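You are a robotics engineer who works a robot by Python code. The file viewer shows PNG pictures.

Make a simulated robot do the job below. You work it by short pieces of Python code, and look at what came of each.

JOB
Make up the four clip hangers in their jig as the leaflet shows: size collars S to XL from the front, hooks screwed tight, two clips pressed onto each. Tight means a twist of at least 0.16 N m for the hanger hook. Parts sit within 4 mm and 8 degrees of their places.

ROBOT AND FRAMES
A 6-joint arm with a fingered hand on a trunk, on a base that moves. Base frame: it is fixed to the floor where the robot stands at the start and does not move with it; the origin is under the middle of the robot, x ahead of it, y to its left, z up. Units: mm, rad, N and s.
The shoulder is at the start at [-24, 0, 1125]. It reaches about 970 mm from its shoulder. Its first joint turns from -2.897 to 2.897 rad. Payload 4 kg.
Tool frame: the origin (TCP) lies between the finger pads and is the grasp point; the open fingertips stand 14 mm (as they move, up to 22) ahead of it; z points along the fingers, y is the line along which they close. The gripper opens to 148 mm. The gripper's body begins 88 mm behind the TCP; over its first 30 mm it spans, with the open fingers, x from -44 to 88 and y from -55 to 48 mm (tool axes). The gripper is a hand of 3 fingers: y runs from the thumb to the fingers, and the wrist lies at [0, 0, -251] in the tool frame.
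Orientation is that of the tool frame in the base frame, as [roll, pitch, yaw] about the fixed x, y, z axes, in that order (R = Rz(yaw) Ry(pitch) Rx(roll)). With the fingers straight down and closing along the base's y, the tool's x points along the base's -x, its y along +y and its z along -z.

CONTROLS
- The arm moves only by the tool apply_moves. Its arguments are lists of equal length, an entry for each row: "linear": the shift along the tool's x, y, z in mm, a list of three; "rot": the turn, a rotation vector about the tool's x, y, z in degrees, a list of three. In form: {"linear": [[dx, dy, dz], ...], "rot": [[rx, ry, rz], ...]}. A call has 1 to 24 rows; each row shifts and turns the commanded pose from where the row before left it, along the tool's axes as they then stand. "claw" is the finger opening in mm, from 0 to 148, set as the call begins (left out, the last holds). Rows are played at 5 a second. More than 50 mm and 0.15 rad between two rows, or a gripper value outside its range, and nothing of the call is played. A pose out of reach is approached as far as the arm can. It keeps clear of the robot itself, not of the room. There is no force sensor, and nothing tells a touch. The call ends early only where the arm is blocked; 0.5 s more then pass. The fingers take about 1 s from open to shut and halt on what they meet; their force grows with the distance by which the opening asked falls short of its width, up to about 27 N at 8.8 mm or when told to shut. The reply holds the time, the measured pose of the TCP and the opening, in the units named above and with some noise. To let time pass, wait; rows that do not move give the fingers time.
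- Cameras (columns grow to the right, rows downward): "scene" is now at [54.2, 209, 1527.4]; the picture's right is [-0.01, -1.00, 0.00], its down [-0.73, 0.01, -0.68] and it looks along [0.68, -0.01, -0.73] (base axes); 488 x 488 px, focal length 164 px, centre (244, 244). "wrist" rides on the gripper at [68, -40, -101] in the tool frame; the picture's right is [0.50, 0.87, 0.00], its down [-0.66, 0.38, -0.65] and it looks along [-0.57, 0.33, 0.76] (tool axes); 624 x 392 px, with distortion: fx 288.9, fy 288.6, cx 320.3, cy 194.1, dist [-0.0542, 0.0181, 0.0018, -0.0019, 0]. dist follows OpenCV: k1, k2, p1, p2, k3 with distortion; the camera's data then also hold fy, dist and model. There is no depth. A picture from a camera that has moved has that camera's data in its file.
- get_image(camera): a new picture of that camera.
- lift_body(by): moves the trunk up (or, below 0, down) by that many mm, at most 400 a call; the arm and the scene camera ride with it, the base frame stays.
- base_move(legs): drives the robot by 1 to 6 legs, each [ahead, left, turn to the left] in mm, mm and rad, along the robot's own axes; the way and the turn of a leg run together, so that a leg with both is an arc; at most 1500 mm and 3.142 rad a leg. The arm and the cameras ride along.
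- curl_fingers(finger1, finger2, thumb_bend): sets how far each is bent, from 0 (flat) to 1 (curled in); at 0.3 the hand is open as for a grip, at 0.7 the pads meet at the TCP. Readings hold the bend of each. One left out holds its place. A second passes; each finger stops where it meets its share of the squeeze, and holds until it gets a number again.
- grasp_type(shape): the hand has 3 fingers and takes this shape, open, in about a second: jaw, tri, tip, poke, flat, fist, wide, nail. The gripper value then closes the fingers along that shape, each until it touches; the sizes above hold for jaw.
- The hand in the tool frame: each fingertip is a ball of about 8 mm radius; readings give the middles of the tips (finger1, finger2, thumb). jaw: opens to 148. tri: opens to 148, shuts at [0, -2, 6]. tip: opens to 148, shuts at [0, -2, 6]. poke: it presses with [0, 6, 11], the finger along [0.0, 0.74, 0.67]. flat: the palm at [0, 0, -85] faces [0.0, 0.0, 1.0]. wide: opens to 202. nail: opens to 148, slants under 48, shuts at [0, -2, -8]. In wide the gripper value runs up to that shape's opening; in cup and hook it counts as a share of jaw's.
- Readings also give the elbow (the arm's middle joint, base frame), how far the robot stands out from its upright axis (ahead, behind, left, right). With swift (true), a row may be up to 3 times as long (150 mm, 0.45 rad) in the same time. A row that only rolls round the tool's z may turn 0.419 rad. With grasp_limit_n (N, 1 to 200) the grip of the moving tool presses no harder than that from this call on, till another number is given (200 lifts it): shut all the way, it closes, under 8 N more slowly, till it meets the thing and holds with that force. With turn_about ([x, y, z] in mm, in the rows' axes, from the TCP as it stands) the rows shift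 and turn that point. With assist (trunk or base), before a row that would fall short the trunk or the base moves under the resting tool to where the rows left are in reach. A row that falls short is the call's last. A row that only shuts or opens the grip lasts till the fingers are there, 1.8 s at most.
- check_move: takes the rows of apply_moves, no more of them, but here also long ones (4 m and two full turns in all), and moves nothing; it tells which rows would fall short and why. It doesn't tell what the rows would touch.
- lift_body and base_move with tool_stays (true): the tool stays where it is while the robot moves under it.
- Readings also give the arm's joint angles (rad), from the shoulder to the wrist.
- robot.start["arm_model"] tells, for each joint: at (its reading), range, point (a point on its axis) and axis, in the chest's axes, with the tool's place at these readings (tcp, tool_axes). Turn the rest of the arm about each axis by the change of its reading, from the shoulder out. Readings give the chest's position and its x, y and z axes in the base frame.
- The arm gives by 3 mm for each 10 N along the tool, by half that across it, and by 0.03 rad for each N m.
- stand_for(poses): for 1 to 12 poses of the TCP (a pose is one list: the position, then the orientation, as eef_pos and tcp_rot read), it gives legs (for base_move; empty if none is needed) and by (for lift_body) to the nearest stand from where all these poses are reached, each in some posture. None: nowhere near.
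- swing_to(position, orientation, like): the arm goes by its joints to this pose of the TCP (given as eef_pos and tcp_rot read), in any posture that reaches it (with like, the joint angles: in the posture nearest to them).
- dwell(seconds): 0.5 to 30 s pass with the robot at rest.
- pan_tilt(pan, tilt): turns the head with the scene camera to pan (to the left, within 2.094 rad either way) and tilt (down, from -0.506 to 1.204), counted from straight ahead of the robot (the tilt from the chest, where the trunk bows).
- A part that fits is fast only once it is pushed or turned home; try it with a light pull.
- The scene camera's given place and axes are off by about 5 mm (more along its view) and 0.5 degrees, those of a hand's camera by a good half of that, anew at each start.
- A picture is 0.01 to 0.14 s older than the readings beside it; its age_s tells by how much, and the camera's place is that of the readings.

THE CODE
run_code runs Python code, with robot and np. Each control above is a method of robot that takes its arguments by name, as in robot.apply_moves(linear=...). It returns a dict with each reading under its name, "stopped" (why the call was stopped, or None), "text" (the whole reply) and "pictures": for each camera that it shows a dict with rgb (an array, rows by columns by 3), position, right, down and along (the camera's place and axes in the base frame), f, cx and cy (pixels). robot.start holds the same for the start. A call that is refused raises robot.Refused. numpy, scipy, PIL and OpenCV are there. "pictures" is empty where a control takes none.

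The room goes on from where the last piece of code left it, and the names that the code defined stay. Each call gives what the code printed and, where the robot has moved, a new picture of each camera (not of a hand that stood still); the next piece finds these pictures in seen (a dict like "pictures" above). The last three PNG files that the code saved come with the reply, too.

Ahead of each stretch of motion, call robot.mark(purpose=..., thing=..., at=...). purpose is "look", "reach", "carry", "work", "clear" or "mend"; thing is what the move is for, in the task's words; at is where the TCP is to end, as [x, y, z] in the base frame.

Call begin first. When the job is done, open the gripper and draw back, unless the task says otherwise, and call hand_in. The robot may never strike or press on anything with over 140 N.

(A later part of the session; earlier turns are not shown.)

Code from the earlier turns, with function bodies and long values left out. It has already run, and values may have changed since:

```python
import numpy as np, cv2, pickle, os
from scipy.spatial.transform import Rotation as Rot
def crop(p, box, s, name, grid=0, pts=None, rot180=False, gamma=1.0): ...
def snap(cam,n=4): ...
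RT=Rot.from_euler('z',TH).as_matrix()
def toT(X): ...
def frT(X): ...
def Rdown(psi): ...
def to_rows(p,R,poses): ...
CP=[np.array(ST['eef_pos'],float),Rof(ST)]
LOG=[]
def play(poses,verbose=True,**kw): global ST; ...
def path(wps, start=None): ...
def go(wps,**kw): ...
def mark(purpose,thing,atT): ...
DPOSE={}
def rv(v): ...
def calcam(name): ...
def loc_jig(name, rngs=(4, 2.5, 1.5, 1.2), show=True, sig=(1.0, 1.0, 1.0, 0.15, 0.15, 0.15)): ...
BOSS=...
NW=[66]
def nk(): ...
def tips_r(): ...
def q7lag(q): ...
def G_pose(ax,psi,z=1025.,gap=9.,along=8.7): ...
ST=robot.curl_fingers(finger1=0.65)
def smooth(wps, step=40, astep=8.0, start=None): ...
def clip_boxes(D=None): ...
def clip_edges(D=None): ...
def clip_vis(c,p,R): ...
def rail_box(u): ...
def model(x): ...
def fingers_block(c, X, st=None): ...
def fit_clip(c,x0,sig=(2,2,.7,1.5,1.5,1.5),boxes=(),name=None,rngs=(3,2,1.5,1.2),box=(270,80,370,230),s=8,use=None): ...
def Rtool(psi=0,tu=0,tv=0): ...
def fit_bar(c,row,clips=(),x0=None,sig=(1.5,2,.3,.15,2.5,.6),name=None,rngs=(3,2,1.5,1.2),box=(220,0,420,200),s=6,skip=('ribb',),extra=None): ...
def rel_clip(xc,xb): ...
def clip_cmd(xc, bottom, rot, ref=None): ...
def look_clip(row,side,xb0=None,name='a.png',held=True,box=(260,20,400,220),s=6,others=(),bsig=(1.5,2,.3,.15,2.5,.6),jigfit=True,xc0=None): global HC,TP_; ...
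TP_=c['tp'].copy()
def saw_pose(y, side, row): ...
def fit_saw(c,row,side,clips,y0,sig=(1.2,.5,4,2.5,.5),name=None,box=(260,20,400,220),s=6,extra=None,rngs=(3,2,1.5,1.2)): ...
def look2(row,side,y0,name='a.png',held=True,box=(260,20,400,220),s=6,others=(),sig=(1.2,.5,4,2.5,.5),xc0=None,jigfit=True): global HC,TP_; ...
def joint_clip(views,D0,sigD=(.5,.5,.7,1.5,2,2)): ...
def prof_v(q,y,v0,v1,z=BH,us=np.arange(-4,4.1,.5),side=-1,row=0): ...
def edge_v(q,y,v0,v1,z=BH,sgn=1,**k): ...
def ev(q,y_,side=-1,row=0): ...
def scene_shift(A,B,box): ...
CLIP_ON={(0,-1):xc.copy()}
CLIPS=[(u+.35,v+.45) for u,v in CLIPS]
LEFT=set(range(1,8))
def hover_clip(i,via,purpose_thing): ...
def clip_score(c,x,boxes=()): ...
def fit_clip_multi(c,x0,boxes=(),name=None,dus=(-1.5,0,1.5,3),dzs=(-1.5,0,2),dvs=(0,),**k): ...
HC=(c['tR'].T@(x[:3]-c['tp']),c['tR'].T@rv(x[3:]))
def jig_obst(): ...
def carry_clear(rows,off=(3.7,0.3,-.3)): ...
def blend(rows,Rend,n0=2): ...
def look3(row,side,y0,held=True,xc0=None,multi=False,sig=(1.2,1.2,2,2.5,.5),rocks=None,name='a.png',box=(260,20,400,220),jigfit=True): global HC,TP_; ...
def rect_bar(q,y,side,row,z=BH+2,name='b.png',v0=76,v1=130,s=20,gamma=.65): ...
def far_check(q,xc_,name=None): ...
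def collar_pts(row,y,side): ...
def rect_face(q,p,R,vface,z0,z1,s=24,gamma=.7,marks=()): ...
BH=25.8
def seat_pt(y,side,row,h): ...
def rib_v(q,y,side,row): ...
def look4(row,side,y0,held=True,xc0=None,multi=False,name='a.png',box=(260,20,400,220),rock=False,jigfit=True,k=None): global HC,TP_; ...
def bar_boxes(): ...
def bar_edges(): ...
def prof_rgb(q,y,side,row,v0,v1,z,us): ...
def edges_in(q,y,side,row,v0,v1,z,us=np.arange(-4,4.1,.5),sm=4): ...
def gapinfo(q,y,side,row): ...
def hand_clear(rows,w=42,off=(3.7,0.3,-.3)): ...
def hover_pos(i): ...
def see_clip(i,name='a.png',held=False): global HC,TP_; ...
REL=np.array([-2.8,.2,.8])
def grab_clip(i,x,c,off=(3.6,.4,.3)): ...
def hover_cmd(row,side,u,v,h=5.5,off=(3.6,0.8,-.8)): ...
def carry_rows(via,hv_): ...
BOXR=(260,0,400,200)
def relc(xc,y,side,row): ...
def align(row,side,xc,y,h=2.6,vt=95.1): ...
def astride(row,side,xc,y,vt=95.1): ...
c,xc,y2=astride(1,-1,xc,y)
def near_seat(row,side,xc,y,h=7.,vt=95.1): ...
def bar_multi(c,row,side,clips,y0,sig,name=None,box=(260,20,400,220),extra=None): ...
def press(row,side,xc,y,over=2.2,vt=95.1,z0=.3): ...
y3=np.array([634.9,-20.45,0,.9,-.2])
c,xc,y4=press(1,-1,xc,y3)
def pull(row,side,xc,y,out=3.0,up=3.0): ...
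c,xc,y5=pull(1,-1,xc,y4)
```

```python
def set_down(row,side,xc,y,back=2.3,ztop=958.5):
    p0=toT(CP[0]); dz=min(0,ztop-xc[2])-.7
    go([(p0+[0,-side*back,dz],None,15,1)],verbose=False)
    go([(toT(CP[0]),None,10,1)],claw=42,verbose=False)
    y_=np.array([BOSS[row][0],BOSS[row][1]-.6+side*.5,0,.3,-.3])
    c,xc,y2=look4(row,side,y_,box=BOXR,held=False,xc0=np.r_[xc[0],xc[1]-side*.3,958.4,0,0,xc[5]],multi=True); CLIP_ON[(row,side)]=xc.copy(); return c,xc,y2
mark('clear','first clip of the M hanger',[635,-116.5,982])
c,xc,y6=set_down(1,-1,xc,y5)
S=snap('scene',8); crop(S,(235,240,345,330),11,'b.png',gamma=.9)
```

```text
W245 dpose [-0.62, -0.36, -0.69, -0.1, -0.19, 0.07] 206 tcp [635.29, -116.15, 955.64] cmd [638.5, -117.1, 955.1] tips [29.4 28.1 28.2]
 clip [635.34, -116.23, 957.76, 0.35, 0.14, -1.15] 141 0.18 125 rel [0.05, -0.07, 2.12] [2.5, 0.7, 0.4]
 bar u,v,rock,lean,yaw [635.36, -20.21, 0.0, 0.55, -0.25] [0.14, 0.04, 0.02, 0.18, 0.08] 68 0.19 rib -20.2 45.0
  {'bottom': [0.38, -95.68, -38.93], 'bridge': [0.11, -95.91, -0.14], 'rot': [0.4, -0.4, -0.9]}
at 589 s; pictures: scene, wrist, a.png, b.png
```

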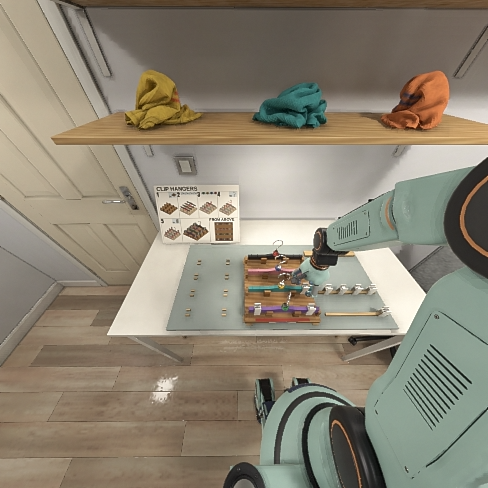

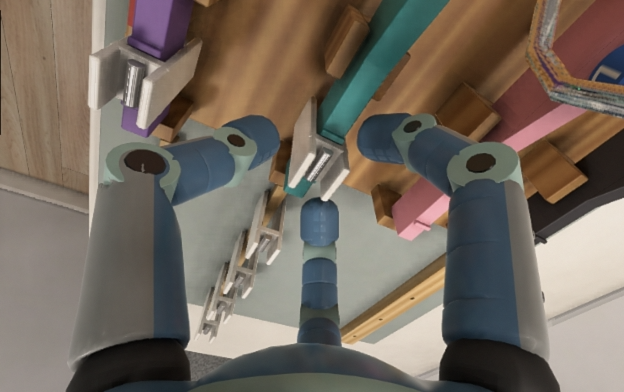

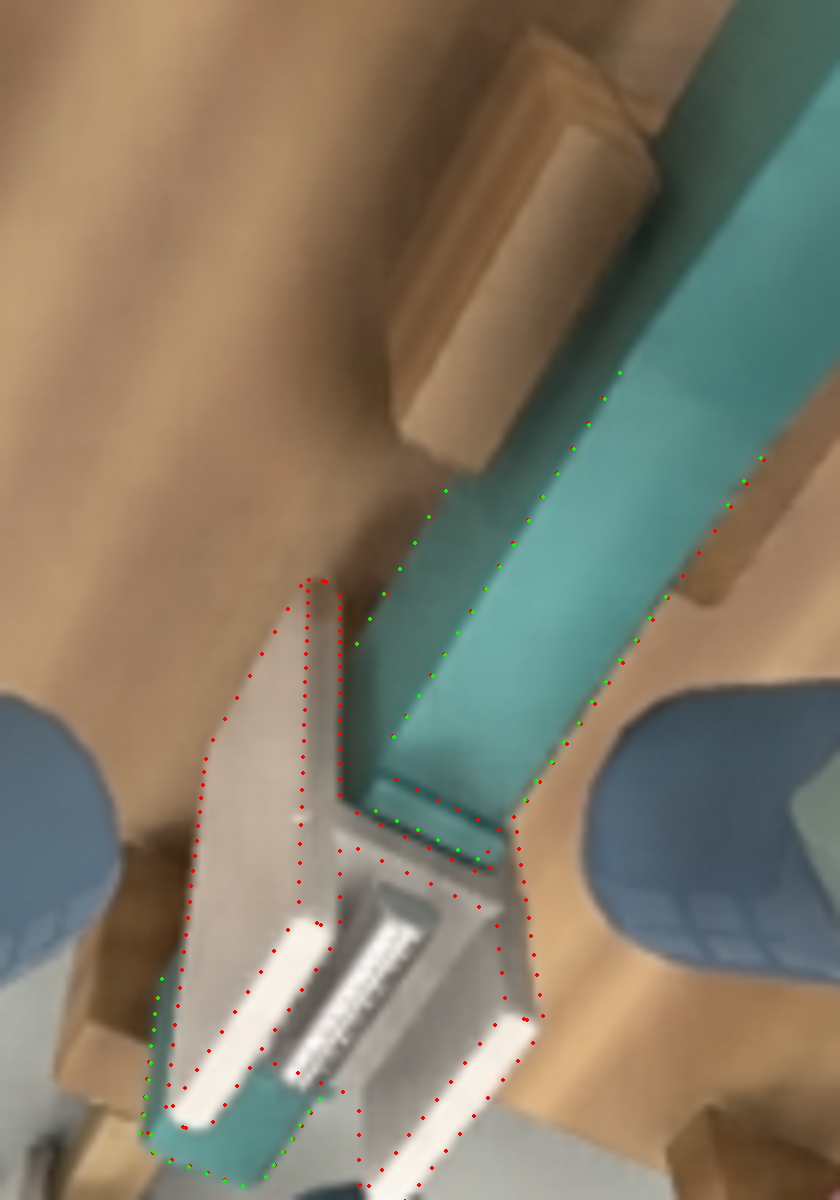

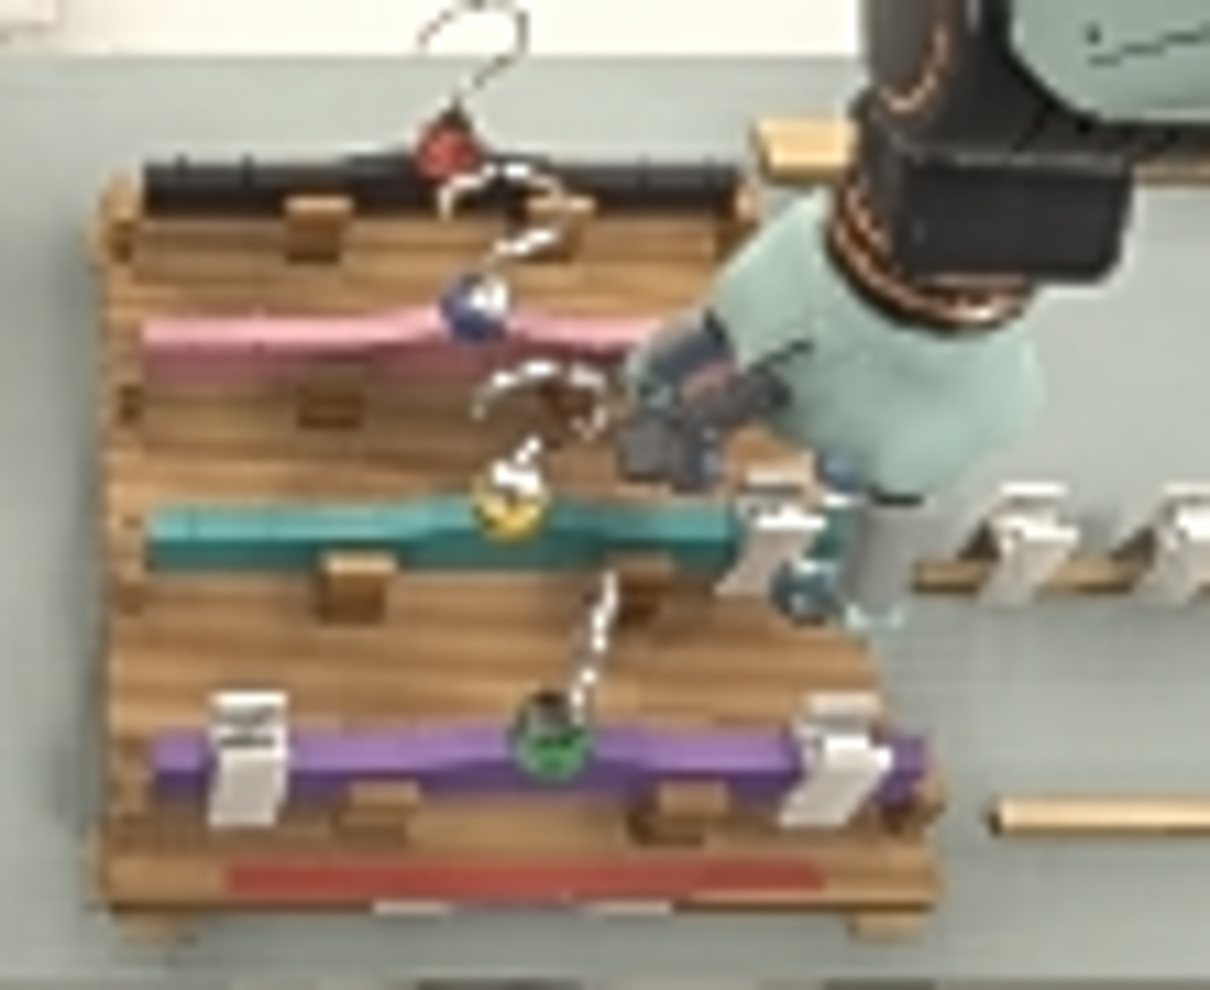

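```python
Z=np.array([toT(l[0]) for l in LOG])
for u0 in (600,680,720,760,780): 
    m=Z[:,0]>u0; j=Z[m][:,2].argmax(); print(u0,np.round(Z[m][j]))
def to_clip(i,via,thing):
    p0=toT(CP[0]); ph=hover_pos(i)
    rows=path([(p0+[0,0,24],0,24)])
    rows+=smooth([(np.array(w,float),0) for w in via]+[(ph+[0,2,12],0)],step=45,start=rows[-1])+[(frT(ph),Rdown(0))]
    m=hand_clear(rows); print(m.T.astype(int).tolist())
    assert m[:,0].min()>=13 and m[1:,1].min()>=9
    play(rows[:1],verbose=False) if False else None
    mark('reach',thing,[CLIPS[i][0]+2.8,CLIPS[i][1],927.5])
    play(rows,verbose=False); return see_clip(i,name=None)
x,c=to_clip(3,[[625,-150,998],[585,-290,995],[562,-375,980]],'second clip for the M hanger')
def grab_clip(i,x,c,off=(3.1,.7,.1)):
    p1=np.r_[.5*(x[:2]+np.array(CLIPS[i])),928.4]-REL+off; p0=toT(CP[0])
    go([(np.r_[p1[:2],p0[2]-10],0,20),(p1,0,20)],claw=38,verbose=False)
    x,c=see_clip(i,name=None); e=x[:3]-c['tp']-REL
    if e[0]>.9 or e[0]<-1.2 or abs(e[1])>1.6 or e[2]>.9 or e[2]<-1.6:
        go([(toT(CP[0])+e,0,20)],verbose=False); print('nudged',np.round(e,1))
    go([(toT(CP[0]),None,10,1)],claw=16,grasp_limit_n=12,verbose=False)
    LEFT.discard(i); return see_clip(i,held=True)
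assert np.abs(x[:2]-c['tp'][:2]).max()<6
x,c=grab_clip(3,x,c)
```

```text
600 [ 717.  -22. 1075.]
680 [ 717.  -22. 1075.]
720 [ 789.  -29. 1065.]
760 [ 789.  -29. 1065.]
780 [ 789.  -29. 1065.]
[[19, 31, 63, 99, 99, 99, 99, 99, 99], [4, 11, 26, 51, 57, 62, 41, 20, 12]]
W246 clip [553.73, -401.3, 928.24, 0.33, 0.18, -0.21] 166 0.22 tcp [555.5, -399.9, 949.05] cmd [559.8, -400.6, 949.0] rel [-1.77, -1.39, -20.82] tips [29.4 28.1 28.6]
W247 clip [553.93, -401.05, 928.21, 0.25, 0.25, -0.34] 154 0.19 tcp [555.94, -399.85, 927.79] cmd [559.4, -400.4, 927.7] rel [-2.01, -1.2, 0.42] tips [26.3 25.6 26.2]
W248 clip [554.22, -400.35, 928.39, 0.24, 1.32, -0.61] 127 0.17 tcp [555.84, -399.76, 927.95] cmd [559.4, -400.4, 927.7] rel [-1.61, -0.59, 0.45] tips [18.7 19.3 18.5]
at 593 s; pictures: scene, wrist, a.png
```

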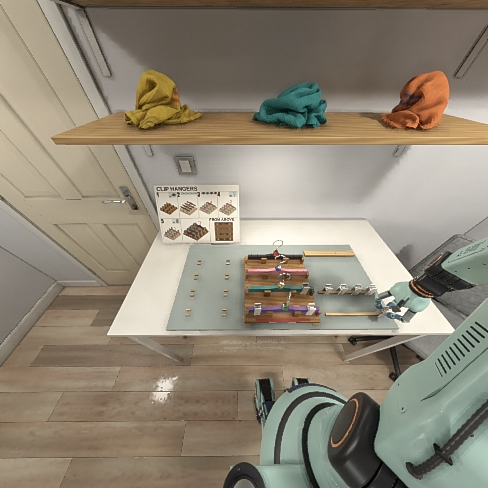

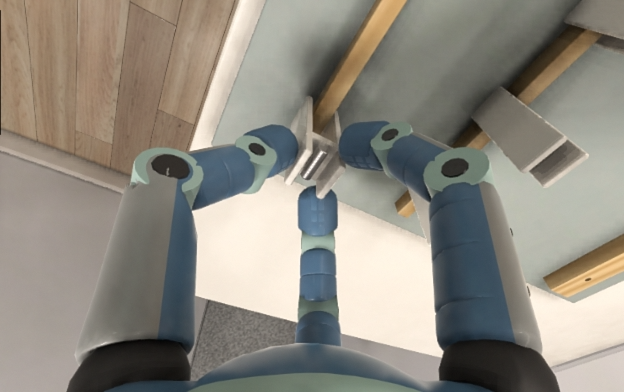

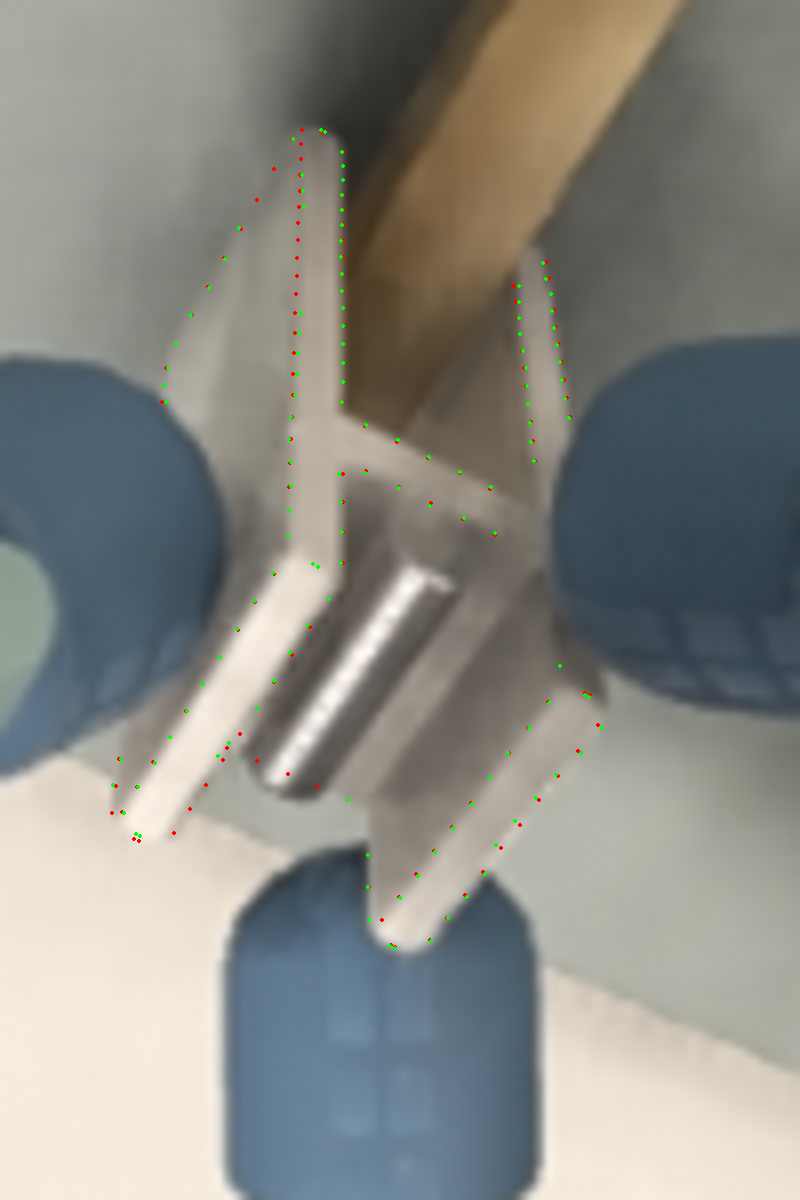

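```python
Sx=snap('scene',4); o=toT(np.array(Sx['position'])); 
def sray(px,py):
    d=np.array(Sx['along'])+np.array(Sx['right'])*(px-Sx['cx'])/Sx['f']+np.array(Sx['down'])*(py-Sx['cy'])/Sx['f']; return toT(d)
d=sray(250,218.5); pb_=o+d*(870-o[2])/d[2]; print('camera',np.round(o),'bench back edge',np.round(pb_))
for uw in (pb_[0],pb_[0]+30):
    d=sray(250,113); pt=o+d*(uw-o[0])/d[0]; d=sray(250,137.5); pf=o+d*(pt[2]-o[2])/d[2]; d=sray(250,144); pu=o+d*(pf[0]-o[0])/d[0]; print('shelf top z',round(pt[2]),'front u',round(pf[0]),'underside',round(pu[2]))
hv_=hover_cmd(1,1,635.3,-20.5,off=(3.3,1.5,-1.6)); p0=toT(CP[0]); ph=toT(hv_[0])
rows,m=carry_rows([p0+[2,12,52],[580,-260,1040],[604,-130,1100],[612,-60,1118],[618,10,1118],[632,62,1085],ph+[-1,-1,45]],hv_)
for p,R in rows: print(np.round(toT(p)).tolist(),end=' ')
L,A=to_rows(CP[0],CP[1],rows); print(robot.check_move(linear=L,rot=A)['text'])
```

```text
camera [ 332.  126. 1527.] bench back edge [1164.   77.  870.]
shelf top z 1403 front u 826 underside 1388
shelf top z 1398 front u 844 underside 1383
clearances (clip-hooks, clip-boxes, hand-hooks, hand-boxes)
[[99, 99, 99, 99, 99, 99, 99, 99, 85, 55, 31, 25, 25, 34, 50, 62, 64], [69, 68, 66, 66, 69, 72, 81, 81, 81, 90, 92, 91, 88, 82, 54, 13, 4], [99, 99, 99, 99, 99, 99, 99, 99, 89, 74, 64, 63, 60, 57, 47, 34, 32], [53, 58, 72, 84, 93, 99, 99, 99, 99, 99, 99, 99, 99, 99, 88, 54, 45]]
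[559.0, -400.0, 942.0] [562.0, -388.0, 981.0] [566.0, -355.0, 1005.0] [572.0, -317.0, 1019.0] [577.0, -278.0, 1032.0] [583.0, -241.0, 1049.0] [590.0, -205.0, 1067.0] [598.0, -169.0, 1085.0] [604.0, -131.0, 1100.0] [609.0, -92.0, 1113.0] [613.0, -51.0, 1118.0] [616.0, -10.0, 1118.0] [622.0, 29.0, 1113.0] [631.0, 60.0, 1088.0] [639.0, 75.0, 1050.0] [640.0, 77.0, 1009.0] [640.0, 77.0, 1000.0] every row is in reach
fingertips at the last pose, as now bent (base frame): [[591.0, 279.0, 997.0], [600.0, 246.0, 997.0], [570.0, 254.0, 996.0]]
at 593 s; pictures: scene, wrist
```

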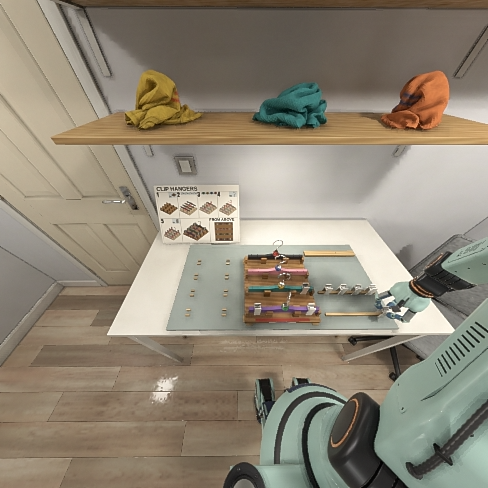

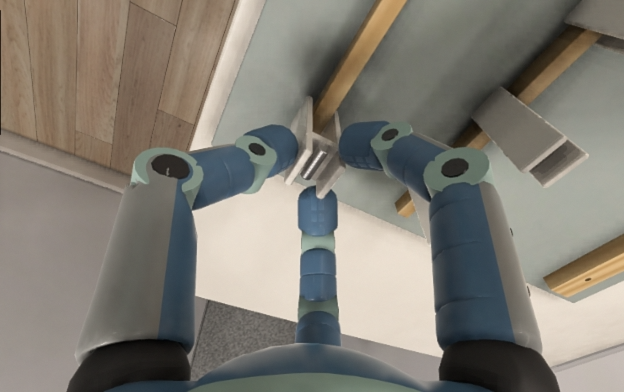

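```python
mark('carry','clip to the left seat of the M hanger',[636.5,74.8,957.5])
play(rows,verbose=False)
c,xc,y=look4(1,1,[635.3,-20.8,0,0.3,-.3],multi=True,box=BOXR)
```

```text
W249 dpose [-1.23, 0.1, -0.24, -0.11, 0.02, 0.14] 393 tcp [635.78, 75.89, 1002.37] cmd [640.2, 76.6, 1000.2] tips [19.7 18.  14.1]
 clip [634.5, 74.98, 1003.98, 0.21, 0.4, -0.28] 82 0.16 65 rel [-1.29, -0.91, 1.61] [0.3, 1.4, -0.2]
 bar u,v,rock,lean,yaw [635.31, -21.23, 0.0, 0.12, -0.13] [0.1, 0.04, 0.02, 0.22, 0.04] 73 0.21 rib -21.2 23.4
  {'bottom': [-1.5, 96.41, 7.28], 'bridge': [-1.31, 96.27, 46.08], 'rot': [0.2, 0.3, -0.1]}
at 597 s; pictures: scene, wrist, a.png
```

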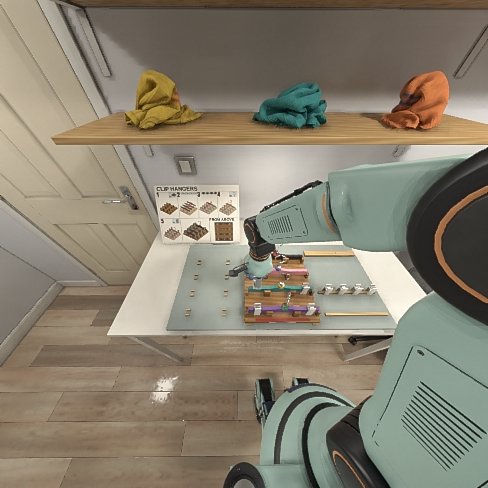

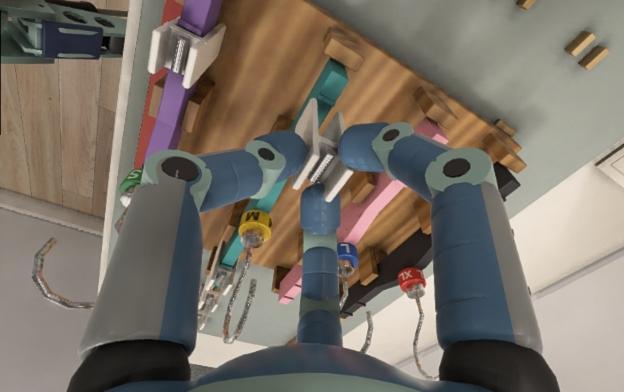

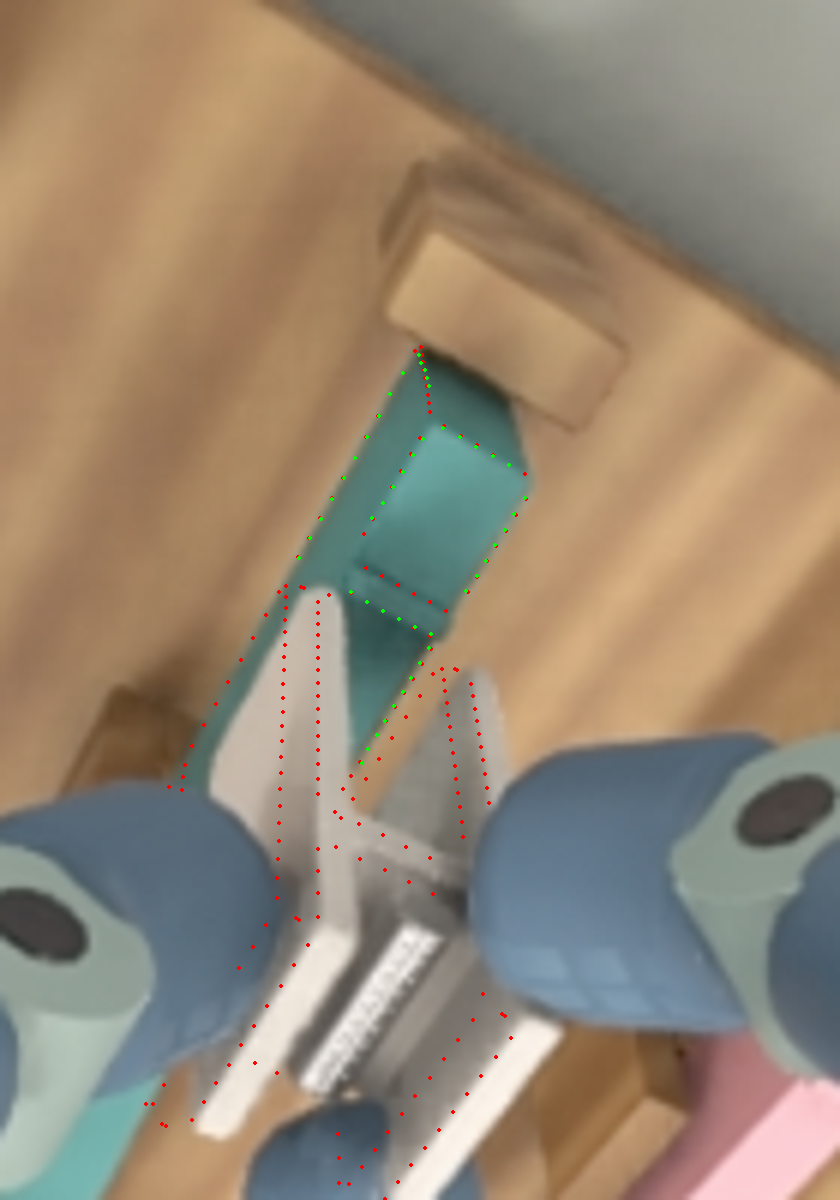

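```python
def look4(row,side,y0,held=True,xc0=None,multi=False,name='a.png',box=(260,20,400,220),rock=False,jigfit=True,k=None):
    global TP_,HC
    k=k or nk(); c=loc_jig(k,show=False) if jigfit else calcam(k); TP_=c['tp'].copy()
    x0=np.r_[c['tp']+c['tR']@HC[0],np.degrees(Rot.from_matrix(c['tR']@HC[1]).as_rotvec())] if xc0 is None else np.array(xc0,float)
    pb=np.array([y0[0],y0[1],914.9]); bx=[(pb+[-6,-125,0],pb+[6,125,BH],'b')]
    xc,ic=fit_clip_multi(c,x0,boxes=bx,dus=(-1,0,1) if multi else (0,),dzs=(-1,1) if multi else (0,),dvs=(-1,0,1) if multi else (0,))
    if ic['score']<88:
        xc2,ic2=fit_clip_multi(c,x0,boxes=bx,dus=(-3,-1.5,1.5,2.5,3.5,5),dzs=(-1.5,0,1.5),dvs=(-1,1))
        if ic2['score']>ic['score']: xc,ic=xc2,ic2
    if held: HC=(c['tR'].T@(xc[:3]-c['tp']),c['tR'].T@rv(xc[3:]))
    oth=[v for kk,v in CLIP_ON.items() if kk!=(row,side)]; y=np.array(y0,float)
    v,g=rib_v(k,y,side,row); y[1]=v
    y,iy=bar_multi(c,row,side,[xc]+oth,y,(1.2,.6 if rock else .05,2 if rock else .02,2.5,.5),name=name,box=box,extra=ic['uv'])
    print(k,'dpose',np.round(DPOSE.get(k,np.zeros(6)),2).tolist(),c.get('jfit',{}).get('n'),'tcp',np.round(c['tp'],2).tolist(),'cmd',np.round(toT(CP[0]),1).tolist(),'tips',tips_r())
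    print(' clip',np.round(xc,2).tolist(),ic['n'],ic['med'],ic['score'],'rel',np.round(xc[:3]-c['tp'],2).tolist(),np.round(np.degrees(Rot.from_matrix((RT.T@Rdown(0))@HC[1]).as_rotvec()),1).tolist())
    print(' bar u,v,rock,lean,yaw',np.round(y,2).tolist(),iy['sd'],iy['n'],iy['med'],'rib',v,g); print(' ',rel_clip(xc,saw_pose(y,side,row)))
    c['score']=ic['score']; return c,xc,y
c,xc,y=look4(1,1,y,box=BOXR,k='W249'); print(ST['grip_width'],ST['fingertips'])
```

```text
W249 dpose [-1.23, 0.1, -0.24, -0.11, 0.02, 0.14] 393 tcp [635.78, 75.89, 1002.37] cmd [640.2, 76.6, 1000.2] tips [19.7 18.  14.1]
 clip [637.57, 76.16, 1004.61, 0.45, 1.45, 0.81] 135 0.14 121 rel [1.78, 0.27, 2.25] [0.6, 2.5, 0.9]
 bar u,v,rock,lean,yaw [635.33, -21.26, 0.01, 0.04, -0.13] [0.09, 0.04, 0.02, 0.19, 0.04] 84 0.18 rib -21.23 23.8
  {'bottom': [0.57, 97.85, 7.94], 'bridge': [1.53, 97.55, 46.73], 'rot': [0.5, 1.4, 0.9]}
22.7 [[17.0, 9.9, 5.1], [-15.3, 9.5, 5.0], [-0.3, -14.1, 4.1]]
at 597 s; pictures: a.png
```

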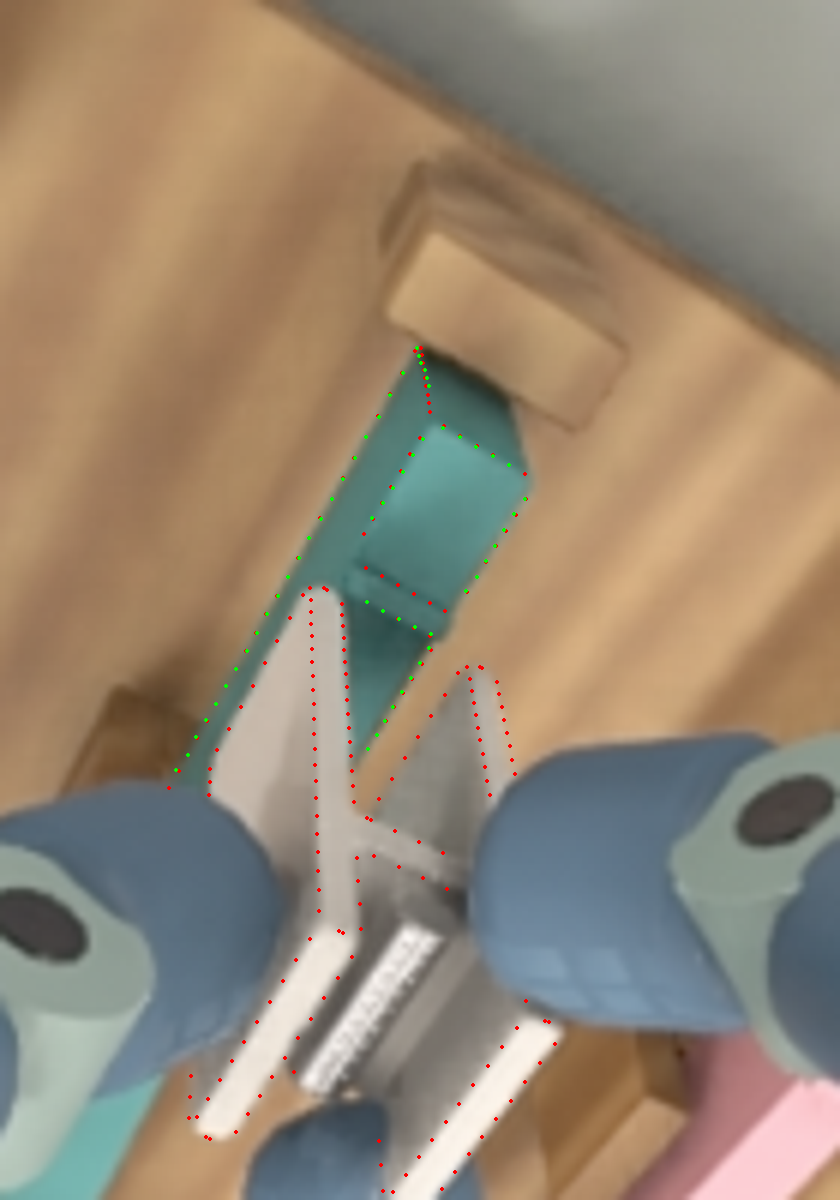

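```python
def bring_down(row,side,xc,y,vt):
    c,xc,y=align(row,side,xc,y,h=2.8 if side<0 else 3.2,vt=vt); r=relc(xc,y,side,row)
    if abs(r['bottom'][0])>1.0 or c['score']<85 or abs(r['rot'][2])>2: print('STOP: not aligned'); return False,c,xc,y
    mark('work','press the clip onto the %s hanger'%['S','M','L','XL'][row],[xc[0],xc[1],954])
    c,xc,y2=astride(row,side,xc,y,vt=vt)
    if abs(y2[1]-y[1])>.7 or c['score']<80: print('STOP: bar moved?'); return False,c,xc,y2
    c,xc,y3=near_seat(row,side,xc,y2,vt=vt)
    return True,c,xc,y3
ok,c,xc,y3=bring_down(1,1,xc,y,95.3)
```

```text
W250 dpose [-1.34, -0.37, -0.71, -0.07, -0.07, 0.09] 380 tcp [634.38, 73.89, 997.96] cmd [638.0, 74.2, 995.4] tips [19.3 18.  15.1]
 clip [636.02, 74.02, 1000.04, 0.54, -1.04, -0.19] 132 0.12 122 rel [1.65, 0.13, 2.08] [0.7, 2.0, 0.4]
 bar u,v,rock,lean,yaw [635.31, -21.3, 0.01, 0.07, -0.15] [0.08, 0.04, 0.02, 0.18, 0.04] 93 0.19 rib -21.26 29.5
  {'bottom': [1.45, 95.84, 3.37], 'bridge': [0.7, 95.47, 42.16], 'rot': [0.6, -1.1, -0.0]}
STOP: not aligned
at 597 s; pictures: scene, wrist, a.png
```

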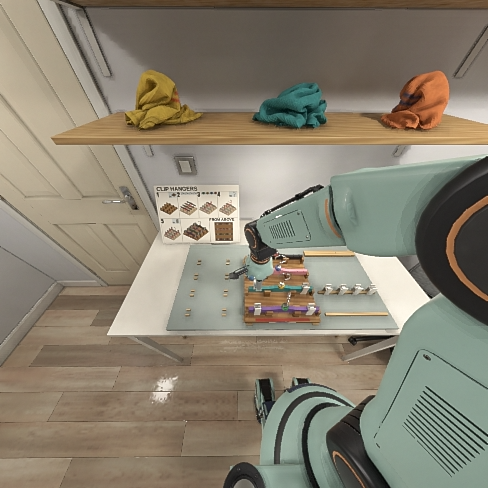

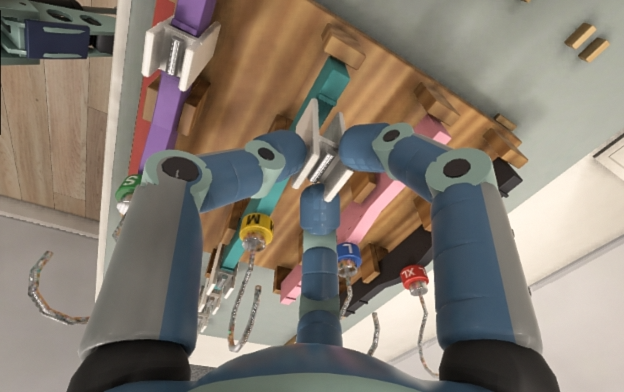

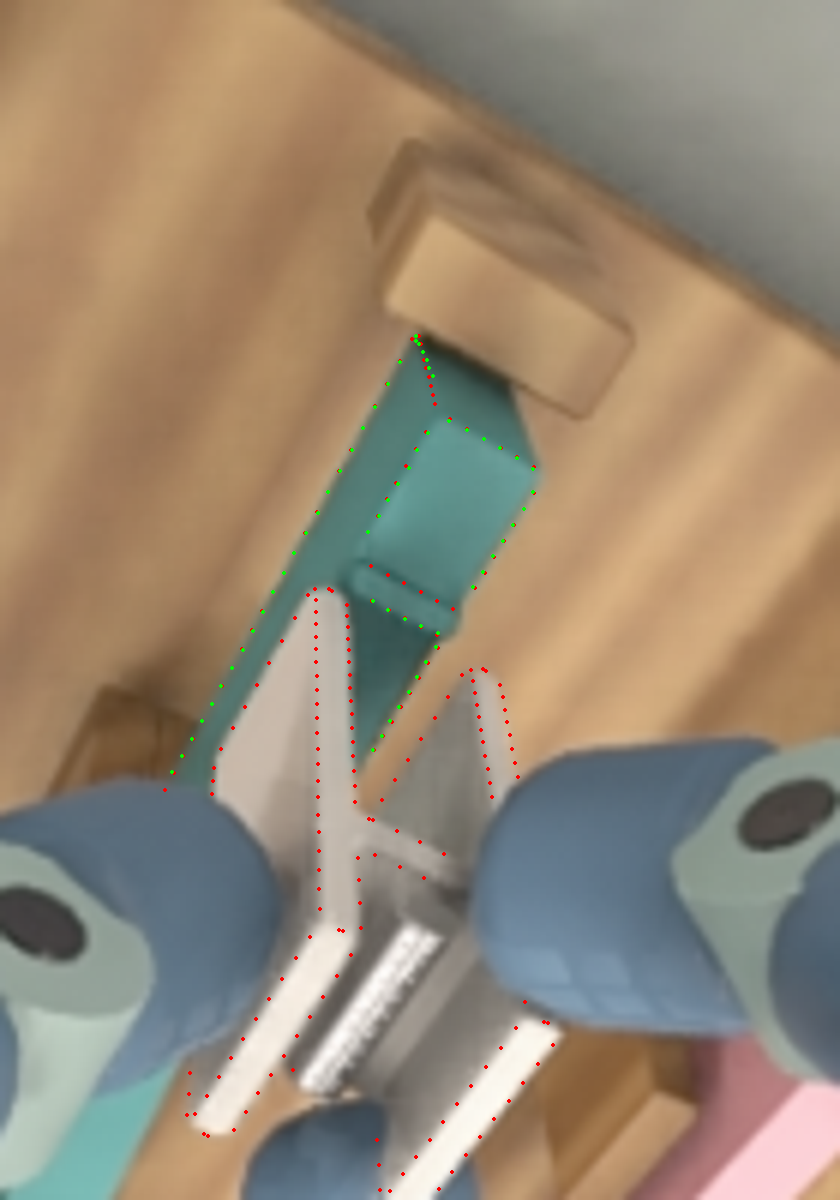

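```python
def finish_down(row,side,xc,y,vt):
    mark('work','press the clip onto the %s hanger'%['S','M','L','XL'][row],[xc[0],xc[1],954])
    c,xc,y2=astride(row,side,xc,y,vt=vt)
    if abs(y2[1]-y[1])>.7 or c['score']<80: print('STOP: bar moved?'); return False,c,xc,y2
    c,xc,y3=near_seat(row,side,xc,y2,vt=vt)
    return True,c,xc,y3
p0=toT(CP[0]); go([(p0+[-.85,-.2,-1.1],RT@rv([0,.6,0])@RT.T@CP[1],5,1)],verbose=False)
c,xc,y=look4(1,1,y,box=BOXR)
if abs(relc(xc,y,1,1)['bottom'][0])<.8: ok,c,xc,y3=finish_down(1,1,xc,y,95.3)
```

```text
W251 dpose [-1.22, -0.8, -0.81, -0.06, -0.02, 0.12] 382 tcp [633.09, 73.97, 996.69] cmd [637.2, 74.0, 994.3] tips [19.3 18.  15.1]
 clip [634.8, 74.05, 998.67, 0.42, -0.62, -0.22] 131 0.11 123 rel [1.71, 0.08, 1.98] [0.6, 1.9, 0.4]
 bar u,v,rock,lean,yaw [635.28, -21.21, 0.01, 0.26, -0.13] [0.1, 0.04, 0.02, 0.21, 0.04] 93 0.26 rib -21.16 31.8
  {'bottom': [-0.21, 95.67, 1.99], 'bridge': [-0.81, 95.37, 40.78], 'rot': [0.4, -0.9, -0.1]}
W252 dpose [-1.03, -0.63, -1.06, -0.09, -0.0, 0.09] 389 tcp [633.08, 73.88, 988.43] cmd [637.5, 73.6, 986.8] tips [19.3 18.  13.6]
 clip [634.99, 74.14, 990.7, 0.35, -0.04, -0.82] 116 0.13 109 rel [1.91, 0.27, 2.27] [0.5, 2.5, -0.2]
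 bar u,v,rock,lean,yaw [635.17, -21.24, 0.02, 0.44, -0.24] [0.1, 0.04, 0.02, 0.22, 0.04] 66 0.17 rib -21.21 28.8
  {'bottom': [-0.69, 95.72, -5.99], 'bridge': [-1.01, 95.46, 32.8], 'rot': [0.4, -0.5, -0.6]}
v change -0.02
W253 dpose [-1.33, -1.13, -0.45, -0.1, -0.09, 0.16] 363 tcp [633.4, 74.13, 961.98] cmd [637.9, 73.5, 961.0] tips [19.3 18.  13.6]
 clip [635.47, 74.79, 964.44, -0.02, 0.37, -0.44] 98 0.13 95 rel [2.07, 0.66, 2.46] [0.2, 2.9, 0.1]
 bar u,v,rock,lean,yaw [635.21, -21.26, 0.03, 0.21, -0.07] [0.11, 0.04, 0.02, 0.22, 0.04] 69 0.31 rib -21.24 16.2
  {'bottom': [-0.19, 96.04, -32.24], 'bridge': [-0.08, 96.03, 6.56], 'rot': [0.0, 0.2, -0.4]}
v change -0.02
at 600 s; pictures: scene, wrist, a.png
```

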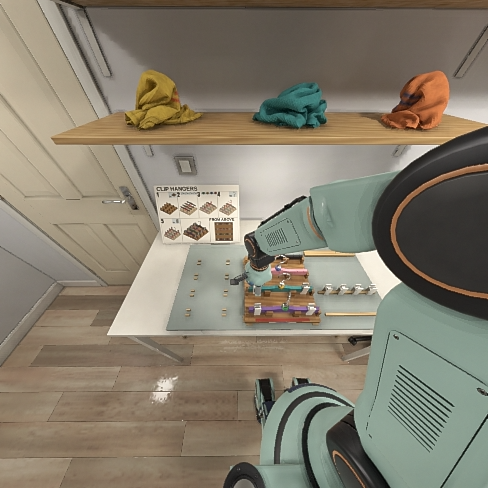

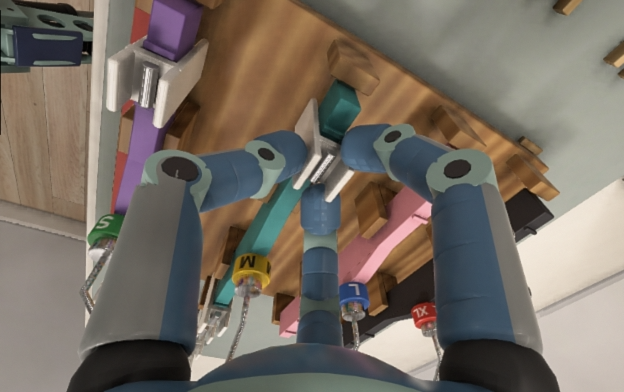

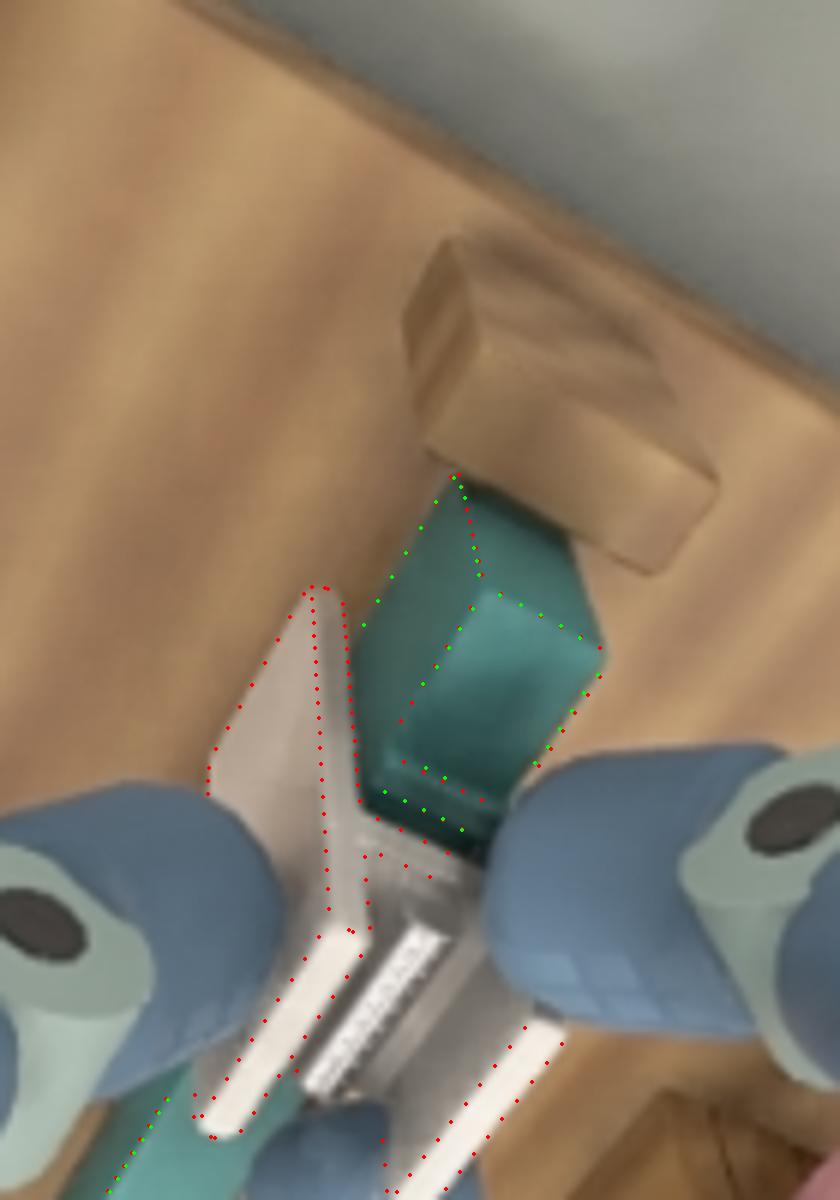

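```python
c,xc,y4=press(1,1,xc,y3,over=2.4,vt=95.2,z0=.8)
import shutil; shutil.copy('c.png','b.png')
r=relc(xc,y4,1,1)
if r['bridge'][2]<1.8:
    mark('work','light pull on the clip of the M hanger',[633.5,77,959])
    c,xc,y5=pull(1,1,xc,y4,out=3.6)
```

```text
W254 dpose [-1.17, -0.42, -0.2, -0.05, -0.14, 0.13] 350 tcp [633.27, 73.18, 954.87] cmd [637.8, 72.6, 952.9] tips [20.2 18.6 13.6]
 clip [635.61, 73.71, 957.32, -0.04, 0.29, -0.73] 101 0.11 96 rel [2.34, 0.53, 2.45] [0.1, 3.1, -0.2]
 bar u,v,rock,lean,yaw [634.56, -22.74, 2.68, 0.59, -0.54] [0.15, 0.12, 0.13, 0.2, 0.07] 55 0.16 rib -23.06 31.1
  {'bottom': [-0.03, 97.02, -37.86], 'bridge': [-0.21, 95.23, 0.9], 'rot': [2.7, -0.3, -0.2]}
[(104.5, -39.0), (106.2, -68.6), (107.0, 42.5), (107.9, -2.5), (108.7, 6.6), (109.7, -22.9), (112.3, 6.5)]
W255 dpose [-0.24, -0.08, -0.69, -0.11, -0.03, 0.21] 374 tcp [633.07, 75.07, 958.72] cmd [637.8, 76.2, 958.3] tips [19.7 19.1 15.5]
 clip [635.03, 74.91, 960.56, 0.72, -0.67, -0.97] 96 0.08 92 rel [1.96, -0.16, 1.84] [0.9, 1.9, -0.4]
 bar u,v,rock,lean,yaw [635.81, -23.59, -0.33, -0.2, -0.01] [0.12, 0.31, 0.18, 0.22, 0.07] 60 0.16 rib -23.94 21.2
  {'bottom': [-0.19, 99.13, -37.04], 'bridge': [-0.51, 98.87, 1.76], 'rot': [0.4, -0.5, -1.0]}
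[(105.4, 24.3), (107.8, -31.3), (109.7, -58.7), (110.5, 34.1), (112.1, 3.2)]
at 602 s; pictures: scene, wrist, b.png, a.png, c.png
```

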